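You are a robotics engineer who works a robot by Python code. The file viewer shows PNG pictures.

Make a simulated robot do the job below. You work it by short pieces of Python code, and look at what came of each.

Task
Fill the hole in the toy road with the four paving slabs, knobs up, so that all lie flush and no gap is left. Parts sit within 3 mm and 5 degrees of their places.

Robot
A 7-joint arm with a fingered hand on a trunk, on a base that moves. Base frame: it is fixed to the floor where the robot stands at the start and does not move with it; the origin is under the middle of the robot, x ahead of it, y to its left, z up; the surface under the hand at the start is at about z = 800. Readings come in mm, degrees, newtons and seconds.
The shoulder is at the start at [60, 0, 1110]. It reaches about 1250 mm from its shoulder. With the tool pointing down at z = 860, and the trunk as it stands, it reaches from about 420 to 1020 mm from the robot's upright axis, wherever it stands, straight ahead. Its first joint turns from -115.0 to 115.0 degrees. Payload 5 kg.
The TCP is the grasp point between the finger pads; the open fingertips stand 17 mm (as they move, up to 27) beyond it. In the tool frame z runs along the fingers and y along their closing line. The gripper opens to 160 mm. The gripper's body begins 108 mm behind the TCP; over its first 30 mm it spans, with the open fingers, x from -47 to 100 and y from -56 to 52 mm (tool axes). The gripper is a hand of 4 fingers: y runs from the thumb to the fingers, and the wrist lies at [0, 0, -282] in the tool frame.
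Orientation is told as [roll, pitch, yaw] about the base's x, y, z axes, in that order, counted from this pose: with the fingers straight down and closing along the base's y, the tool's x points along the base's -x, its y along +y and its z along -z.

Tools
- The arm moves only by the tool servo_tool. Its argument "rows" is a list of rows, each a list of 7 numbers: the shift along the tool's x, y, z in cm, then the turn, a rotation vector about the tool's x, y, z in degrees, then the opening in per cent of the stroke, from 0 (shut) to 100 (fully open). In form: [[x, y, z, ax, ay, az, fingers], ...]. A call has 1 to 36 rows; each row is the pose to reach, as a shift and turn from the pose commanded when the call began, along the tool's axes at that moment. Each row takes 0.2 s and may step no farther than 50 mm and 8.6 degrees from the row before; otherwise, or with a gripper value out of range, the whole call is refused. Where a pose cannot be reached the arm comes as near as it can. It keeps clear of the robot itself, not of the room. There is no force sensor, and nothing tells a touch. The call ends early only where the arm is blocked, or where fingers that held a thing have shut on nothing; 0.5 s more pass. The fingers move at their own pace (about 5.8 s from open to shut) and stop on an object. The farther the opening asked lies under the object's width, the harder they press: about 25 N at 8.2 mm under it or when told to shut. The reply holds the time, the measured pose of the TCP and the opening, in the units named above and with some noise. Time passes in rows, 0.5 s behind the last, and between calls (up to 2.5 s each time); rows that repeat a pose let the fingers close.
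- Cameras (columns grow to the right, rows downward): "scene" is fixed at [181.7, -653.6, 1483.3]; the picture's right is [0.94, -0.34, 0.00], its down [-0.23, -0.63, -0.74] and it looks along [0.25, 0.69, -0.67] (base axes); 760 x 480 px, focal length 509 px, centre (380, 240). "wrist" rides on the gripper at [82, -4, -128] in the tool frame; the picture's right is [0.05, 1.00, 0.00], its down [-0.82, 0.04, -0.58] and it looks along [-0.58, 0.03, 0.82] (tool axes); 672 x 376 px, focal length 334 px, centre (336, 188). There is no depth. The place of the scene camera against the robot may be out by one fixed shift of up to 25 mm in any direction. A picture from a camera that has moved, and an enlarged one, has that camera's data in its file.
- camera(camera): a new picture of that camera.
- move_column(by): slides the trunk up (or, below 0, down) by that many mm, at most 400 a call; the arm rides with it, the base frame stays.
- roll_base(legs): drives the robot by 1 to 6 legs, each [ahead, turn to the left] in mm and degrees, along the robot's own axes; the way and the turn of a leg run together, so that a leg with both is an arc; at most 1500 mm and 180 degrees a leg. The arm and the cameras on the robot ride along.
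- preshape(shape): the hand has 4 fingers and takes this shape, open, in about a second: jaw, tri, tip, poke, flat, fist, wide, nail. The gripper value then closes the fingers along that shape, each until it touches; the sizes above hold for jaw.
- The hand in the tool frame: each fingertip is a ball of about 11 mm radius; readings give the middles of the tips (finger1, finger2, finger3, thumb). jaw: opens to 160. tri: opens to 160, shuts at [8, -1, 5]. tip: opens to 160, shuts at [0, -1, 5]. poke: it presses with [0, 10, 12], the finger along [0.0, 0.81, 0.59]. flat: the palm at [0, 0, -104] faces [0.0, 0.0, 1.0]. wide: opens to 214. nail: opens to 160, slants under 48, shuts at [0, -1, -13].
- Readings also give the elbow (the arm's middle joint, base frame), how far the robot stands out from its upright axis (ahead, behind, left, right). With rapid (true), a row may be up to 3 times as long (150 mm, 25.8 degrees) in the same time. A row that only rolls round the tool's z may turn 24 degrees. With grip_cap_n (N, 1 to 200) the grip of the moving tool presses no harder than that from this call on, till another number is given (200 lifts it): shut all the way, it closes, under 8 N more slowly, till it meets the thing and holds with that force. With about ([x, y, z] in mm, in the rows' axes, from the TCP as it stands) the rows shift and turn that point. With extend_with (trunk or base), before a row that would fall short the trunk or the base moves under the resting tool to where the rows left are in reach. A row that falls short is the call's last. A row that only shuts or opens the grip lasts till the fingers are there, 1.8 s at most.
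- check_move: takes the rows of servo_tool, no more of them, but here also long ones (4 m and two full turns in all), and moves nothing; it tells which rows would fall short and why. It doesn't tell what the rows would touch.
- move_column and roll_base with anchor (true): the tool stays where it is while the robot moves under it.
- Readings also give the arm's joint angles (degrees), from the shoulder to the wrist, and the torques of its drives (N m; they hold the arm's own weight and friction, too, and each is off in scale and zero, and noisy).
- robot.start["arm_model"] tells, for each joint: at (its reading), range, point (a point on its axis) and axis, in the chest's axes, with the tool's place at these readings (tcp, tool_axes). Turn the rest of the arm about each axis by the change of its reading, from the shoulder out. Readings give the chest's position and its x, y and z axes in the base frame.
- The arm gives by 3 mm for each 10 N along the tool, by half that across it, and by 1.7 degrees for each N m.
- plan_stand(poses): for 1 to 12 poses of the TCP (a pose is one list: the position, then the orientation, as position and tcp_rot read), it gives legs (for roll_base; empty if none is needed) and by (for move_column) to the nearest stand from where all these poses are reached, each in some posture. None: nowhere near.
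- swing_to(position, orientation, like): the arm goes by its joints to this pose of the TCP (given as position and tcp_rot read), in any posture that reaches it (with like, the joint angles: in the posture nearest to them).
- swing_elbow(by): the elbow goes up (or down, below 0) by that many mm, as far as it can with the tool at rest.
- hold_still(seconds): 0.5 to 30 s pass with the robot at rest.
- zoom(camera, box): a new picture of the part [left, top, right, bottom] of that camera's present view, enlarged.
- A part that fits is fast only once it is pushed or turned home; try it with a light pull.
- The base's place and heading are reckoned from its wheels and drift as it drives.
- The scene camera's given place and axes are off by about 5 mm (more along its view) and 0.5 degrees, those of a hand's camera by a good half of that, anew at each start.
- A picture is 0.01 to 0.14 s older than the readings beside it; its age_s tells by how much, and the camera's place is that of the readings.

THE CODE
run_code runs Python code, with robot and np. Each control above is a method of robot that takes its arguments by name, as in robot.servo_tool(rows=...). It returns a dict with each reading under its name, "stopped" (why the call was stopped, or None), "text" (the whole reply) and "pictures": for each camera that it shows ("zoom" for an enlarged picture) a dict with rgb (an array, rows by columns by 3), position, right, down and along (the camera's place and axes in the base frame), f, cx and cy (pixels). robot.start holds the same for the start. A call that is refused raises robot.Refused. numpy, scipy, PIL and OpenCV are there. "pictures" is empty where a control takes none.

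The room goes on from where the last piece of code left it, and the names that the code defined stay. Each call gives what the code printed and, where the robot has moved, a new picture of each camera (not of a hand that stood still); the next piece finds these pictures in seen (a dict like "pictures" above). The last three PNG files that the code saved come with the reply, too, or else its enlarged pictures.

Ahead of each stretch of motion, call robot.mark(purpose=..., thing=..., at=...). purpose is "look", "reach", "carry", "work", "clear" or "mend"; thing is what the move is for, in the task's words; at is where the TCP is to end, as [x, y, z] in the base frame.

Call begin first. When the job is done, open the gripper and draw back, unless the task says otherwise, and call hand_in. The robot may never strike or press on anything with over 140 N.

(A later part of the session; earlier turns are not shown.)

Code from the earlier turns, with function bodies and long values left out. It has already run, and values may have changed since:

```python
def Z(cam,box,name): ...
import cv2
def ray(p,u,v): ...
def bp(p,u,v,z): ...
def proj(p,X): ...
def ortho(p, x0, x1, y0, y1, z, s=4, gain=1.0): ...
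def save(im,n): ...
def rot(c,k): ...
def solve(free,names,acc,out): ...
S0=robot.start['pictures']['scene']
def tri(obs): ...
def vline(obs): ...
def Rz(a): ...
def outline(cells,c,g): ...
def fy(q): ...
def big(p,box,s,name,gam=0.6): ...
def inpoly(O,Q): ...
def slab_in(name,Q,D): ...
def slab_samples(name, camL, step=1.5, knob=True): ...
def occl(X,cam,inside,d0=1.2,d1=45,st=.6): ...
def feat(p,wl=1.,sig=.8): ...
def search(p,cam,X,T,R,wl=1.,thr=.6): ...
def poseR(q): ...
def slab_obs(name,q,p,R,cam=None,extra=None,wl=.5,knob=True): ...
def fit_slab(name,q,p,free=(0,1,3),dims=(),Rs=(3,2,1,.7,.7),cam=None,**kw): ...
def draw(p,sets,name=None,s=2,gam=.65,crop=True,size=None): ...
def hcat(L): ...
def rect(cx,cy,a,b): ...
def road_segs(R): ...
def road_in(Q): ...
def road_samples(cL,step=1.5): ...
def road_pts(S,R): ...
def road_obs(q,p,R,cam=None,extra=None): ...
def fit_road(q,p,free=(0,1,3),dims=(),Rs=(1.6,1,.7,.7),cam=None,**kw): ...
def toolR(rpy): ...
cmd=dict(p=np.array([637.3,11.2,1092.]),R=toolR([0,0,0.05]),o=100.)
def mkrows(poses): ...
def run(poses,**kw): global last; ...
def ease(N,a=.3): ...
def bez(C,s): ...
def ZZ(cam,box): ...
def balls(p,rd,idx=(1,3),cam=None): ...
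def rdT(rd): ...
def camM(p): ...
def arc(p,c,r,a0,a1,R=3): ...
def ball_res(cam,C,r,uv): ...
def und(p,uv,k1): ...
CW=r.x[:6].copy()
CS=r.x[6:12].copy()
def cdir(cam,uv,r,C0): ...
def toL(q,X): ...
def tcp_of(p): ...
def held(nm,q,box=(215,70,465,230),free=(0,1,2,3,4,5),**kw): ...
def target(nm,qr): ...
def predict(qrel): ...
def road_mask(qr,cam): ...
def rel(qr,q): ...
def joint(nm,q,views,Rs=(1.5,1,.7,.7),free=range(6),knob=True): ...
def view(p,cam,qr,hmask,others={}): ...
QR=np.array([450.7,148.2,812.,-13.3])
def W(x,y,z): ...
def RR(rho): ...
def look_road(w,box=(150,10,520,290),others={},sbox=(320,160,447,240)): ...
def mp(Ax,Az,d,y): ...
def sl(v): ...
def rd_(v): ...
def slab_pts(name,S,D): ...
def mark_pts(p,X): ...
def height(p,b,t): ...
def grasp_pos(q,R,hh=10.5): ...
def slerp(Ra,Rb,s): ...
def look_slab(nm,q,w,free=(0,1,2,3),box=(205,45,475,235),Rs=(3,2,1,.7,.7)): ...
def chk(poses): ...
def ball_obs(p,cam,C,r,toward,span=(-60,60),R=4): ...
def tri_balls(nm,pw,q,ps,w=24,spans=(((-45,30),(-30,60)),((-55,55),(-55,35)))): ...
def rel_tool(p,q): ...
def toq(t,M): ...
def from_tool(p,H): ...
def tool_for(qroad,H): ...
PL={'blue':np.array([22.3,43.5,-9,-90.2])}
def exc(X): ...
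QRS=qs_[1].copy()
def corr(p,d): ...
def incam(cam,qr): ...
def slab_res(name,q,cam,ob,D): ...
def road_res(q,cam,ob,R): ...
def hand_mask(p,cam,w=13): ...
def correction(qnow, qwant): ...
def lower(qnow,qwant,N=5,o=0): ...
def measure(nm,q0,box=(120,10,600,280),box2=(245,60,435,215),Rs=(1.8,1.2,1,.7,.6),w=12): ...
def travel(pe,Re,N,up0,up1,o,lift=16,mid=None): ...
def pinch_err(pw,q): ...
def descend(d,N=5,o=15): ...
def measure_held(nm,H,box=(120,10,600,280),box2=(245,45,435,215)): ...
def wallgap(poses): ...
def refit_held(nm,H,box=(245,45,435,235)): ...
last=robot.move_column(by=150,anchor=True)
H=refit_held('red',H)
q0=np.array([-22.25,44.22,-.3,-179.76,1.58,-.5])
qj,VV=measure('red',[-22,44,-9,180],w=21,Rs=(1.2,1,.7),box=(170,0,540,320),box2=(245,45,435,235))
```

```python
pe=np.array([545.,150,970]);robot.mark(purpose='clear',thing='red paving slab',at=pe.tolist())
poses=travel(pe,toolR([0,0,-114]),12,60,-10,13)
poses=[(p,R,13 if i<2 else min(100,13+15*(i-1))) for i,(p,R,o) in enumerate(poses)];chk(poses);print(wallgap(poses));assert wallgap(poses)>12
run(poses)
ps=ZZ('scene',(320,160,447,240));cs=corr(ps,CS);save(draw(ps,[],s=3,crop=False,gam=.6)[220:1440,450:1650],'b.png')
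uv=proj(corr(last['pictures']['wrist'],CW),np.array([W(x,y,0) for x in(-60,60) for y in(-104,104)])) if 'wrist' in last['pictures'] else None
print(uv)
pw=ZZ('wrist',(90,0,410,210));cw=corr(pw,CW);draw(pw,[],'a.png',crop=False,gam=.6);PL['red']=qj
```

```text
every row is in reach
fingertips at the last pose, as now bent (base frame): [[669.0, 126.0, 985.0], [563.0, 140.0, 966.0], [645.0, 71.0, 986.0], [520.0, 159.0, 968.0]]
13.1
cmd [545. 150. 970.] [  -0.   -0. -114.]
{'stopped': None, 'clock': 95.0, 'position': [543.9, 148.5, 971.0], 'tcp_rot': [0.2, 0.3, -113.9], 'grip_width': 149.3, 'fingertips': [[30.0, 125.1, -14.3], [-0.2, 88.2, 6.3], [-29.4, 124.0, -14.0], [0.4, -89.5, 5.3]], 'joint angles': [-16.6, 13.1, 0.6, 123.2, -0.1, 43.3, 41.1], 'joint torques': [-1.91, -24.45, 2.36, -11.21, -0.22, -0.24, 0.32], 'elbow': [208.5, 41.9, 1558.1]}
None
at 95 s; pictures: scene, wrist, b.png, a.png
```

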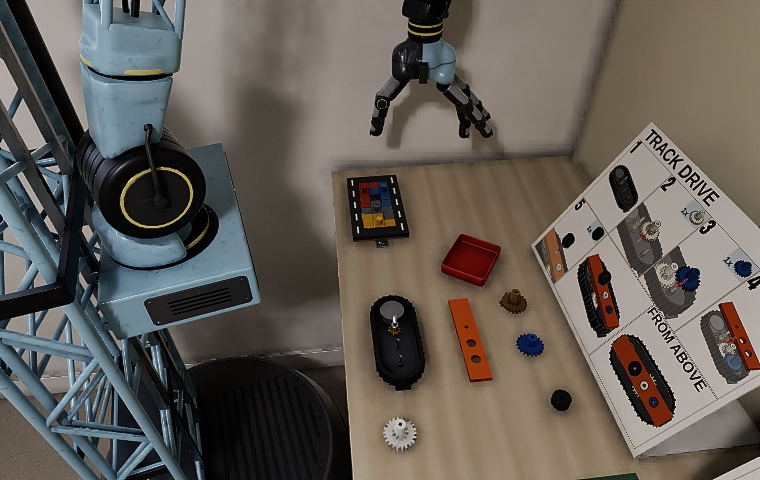

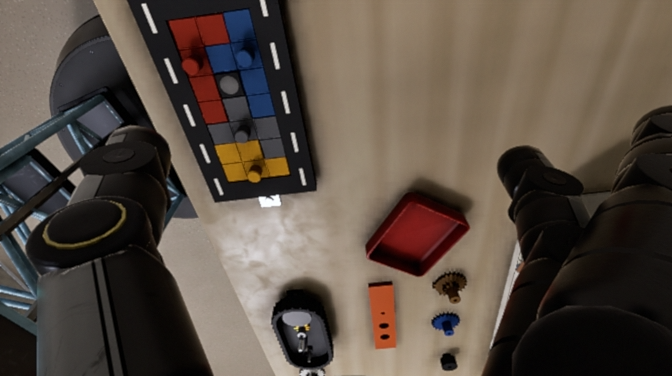

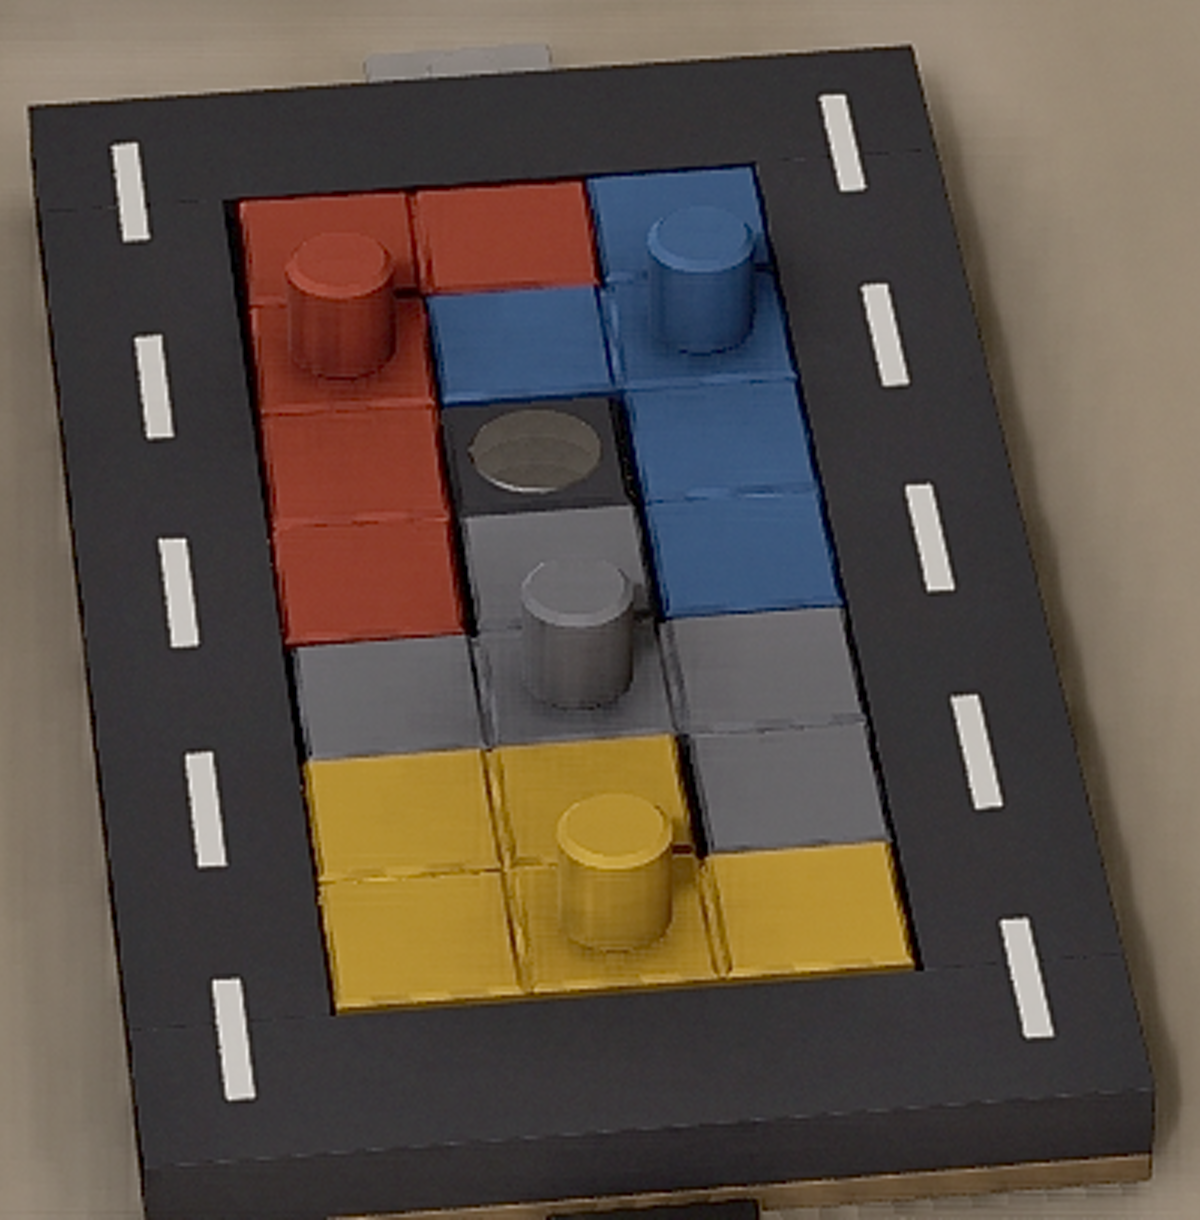

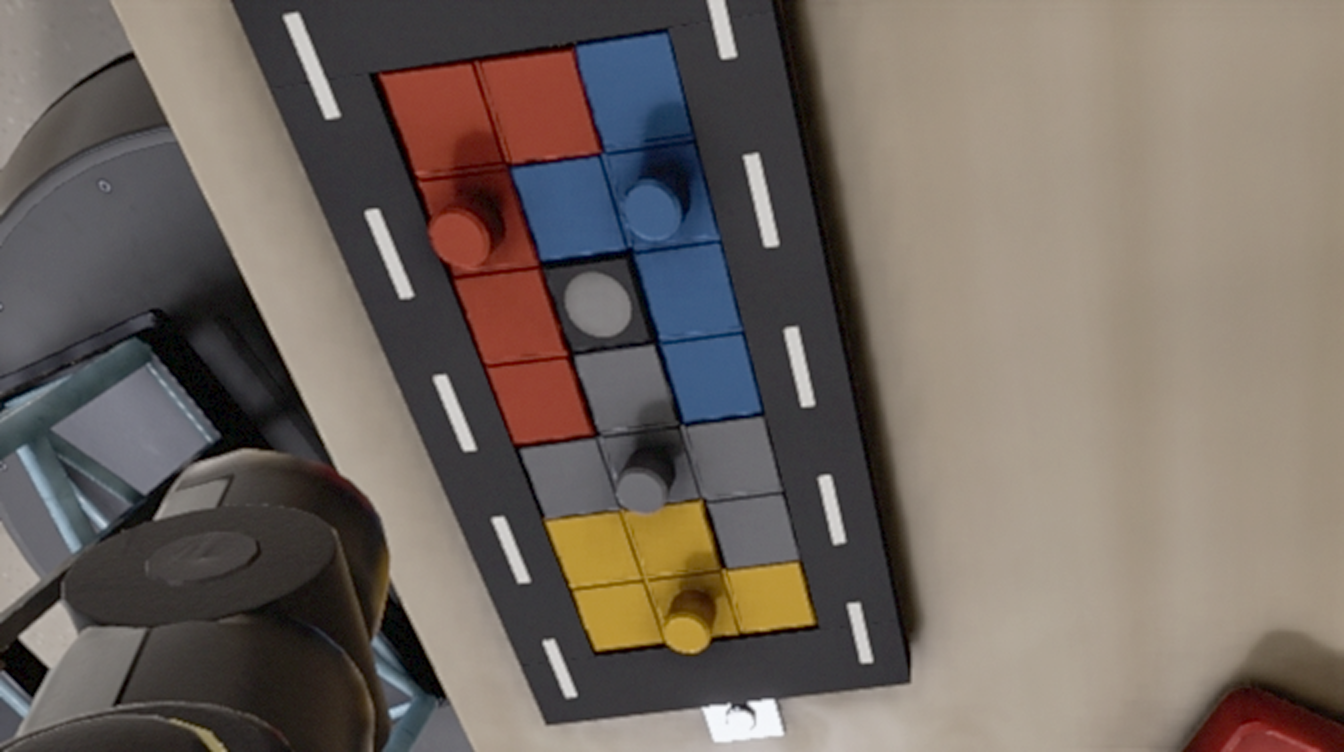

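```python
qa,o=fit_road([*QR,0,0],pw,free=range(6),cam=cw,Rs=(3,2,1,.7),extra=lambda X:(abs(toL(QR,X)[:,0])<38)&(abs(toL(QR,X)[:,1])<82))
A=incam(cw,qa);Bc=incam(cs,QRS)
for nm,w_,s_ in[('red knob',(461,238),(339,268)),('blue knob',(653,211),(700,240)),('grey knob',(644,488),(576,589)),('yellow knob',(688,631),(614,826)),
  ('red far left',(382,76),(242,202)),('red near right',(592,435),(462,629)),('blue far right',(667,34),(752,168)),('blue near right',(761,412),(838,600)),
  ('grey left',(523,449),(300,648)),('yellow near left',(596,650),(339,1003)),('yellow near right',(815,627),(909,960))]:
    print(nm,tri([(A,w_[0]/2,w_[1]/2),(Bc,(s_[0]+450)/3,(s_[1]+220)/3)]))
S1=robot.camera(camera='scene')['pictures']['scene']
save(cv2.resize(np.hstack([np.asarray(p['rgb'])[150:480,320:680] for p in(S0,S1)]).astype(np.uint8),None,fx=2,fy=2),'a.png')
```

```text
road [451.04 148.25 811.79 -13.37  -0.11  -0.2 ] {} n 385 med 0.115
red knob (array([-21.2,  44.1,  12.8]), [0.1, 0.1])
blue knob (array([22.5, 44.1, 13.1]), [0.2, 0.2])
grey knob (array([  0.7, -20.9,  12.9]), [0.4, 0.4])
yellow knob (array([  0.2, -64.1,  13.4]), [0.3, 0.3])
red far left (array([-30.7,  76.3,   0.1]), [0.1, 0.1])
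red near right (array([-12.2, -10.4,   0.1]), [0.1, 0.1])
blue far right (array([32.5, 76. ,  0.2]), [0.0, 0.0])
blue near right (array([ 32.1, -10.2,   0. ]), [0.0, 0.0])
grey left (array([-31.1, -11.8,   0. ]), [0.0, 0.0])
yellow near left (array([-32.2, -75.1,   0.1]), [0.0, 0.0])
yellow near right (array([ 31.9, -75.8,   0.5]), [0.2, 0.2])
at 95 s; pictures: a.png
```

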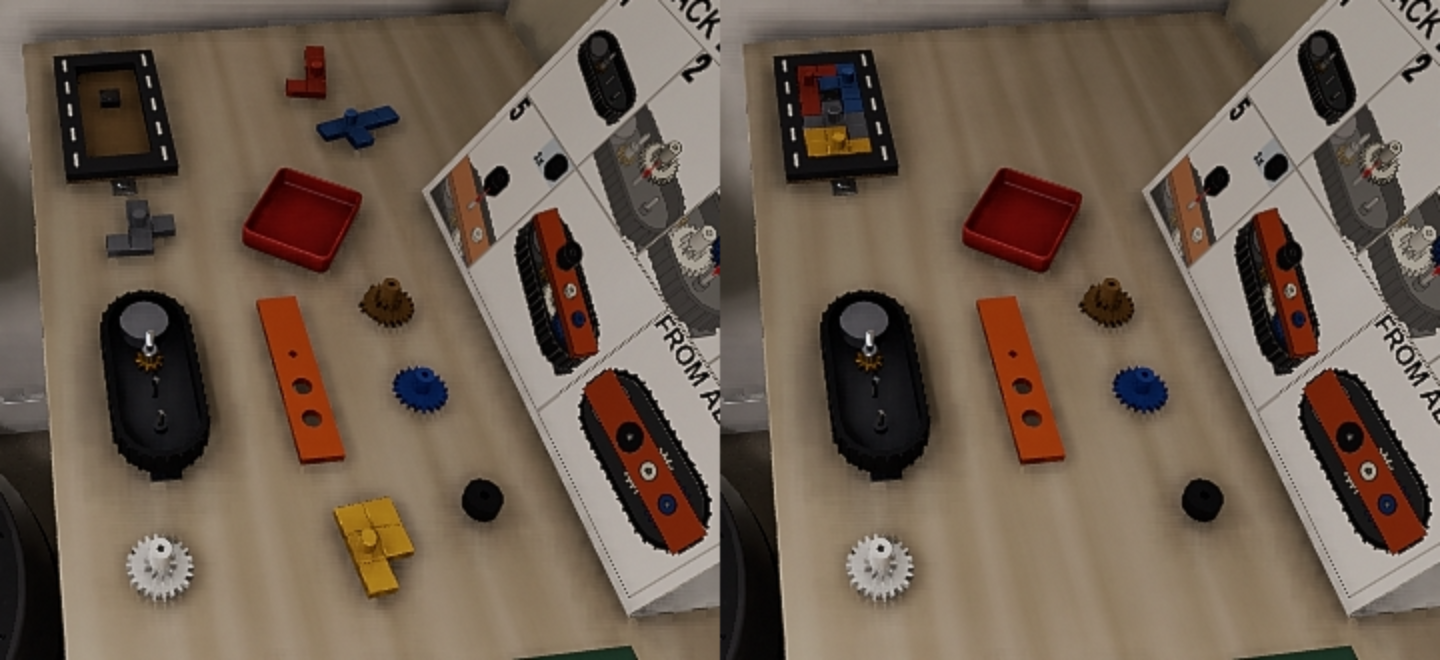

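Request:
hand_in()

```text
Handed in.
```

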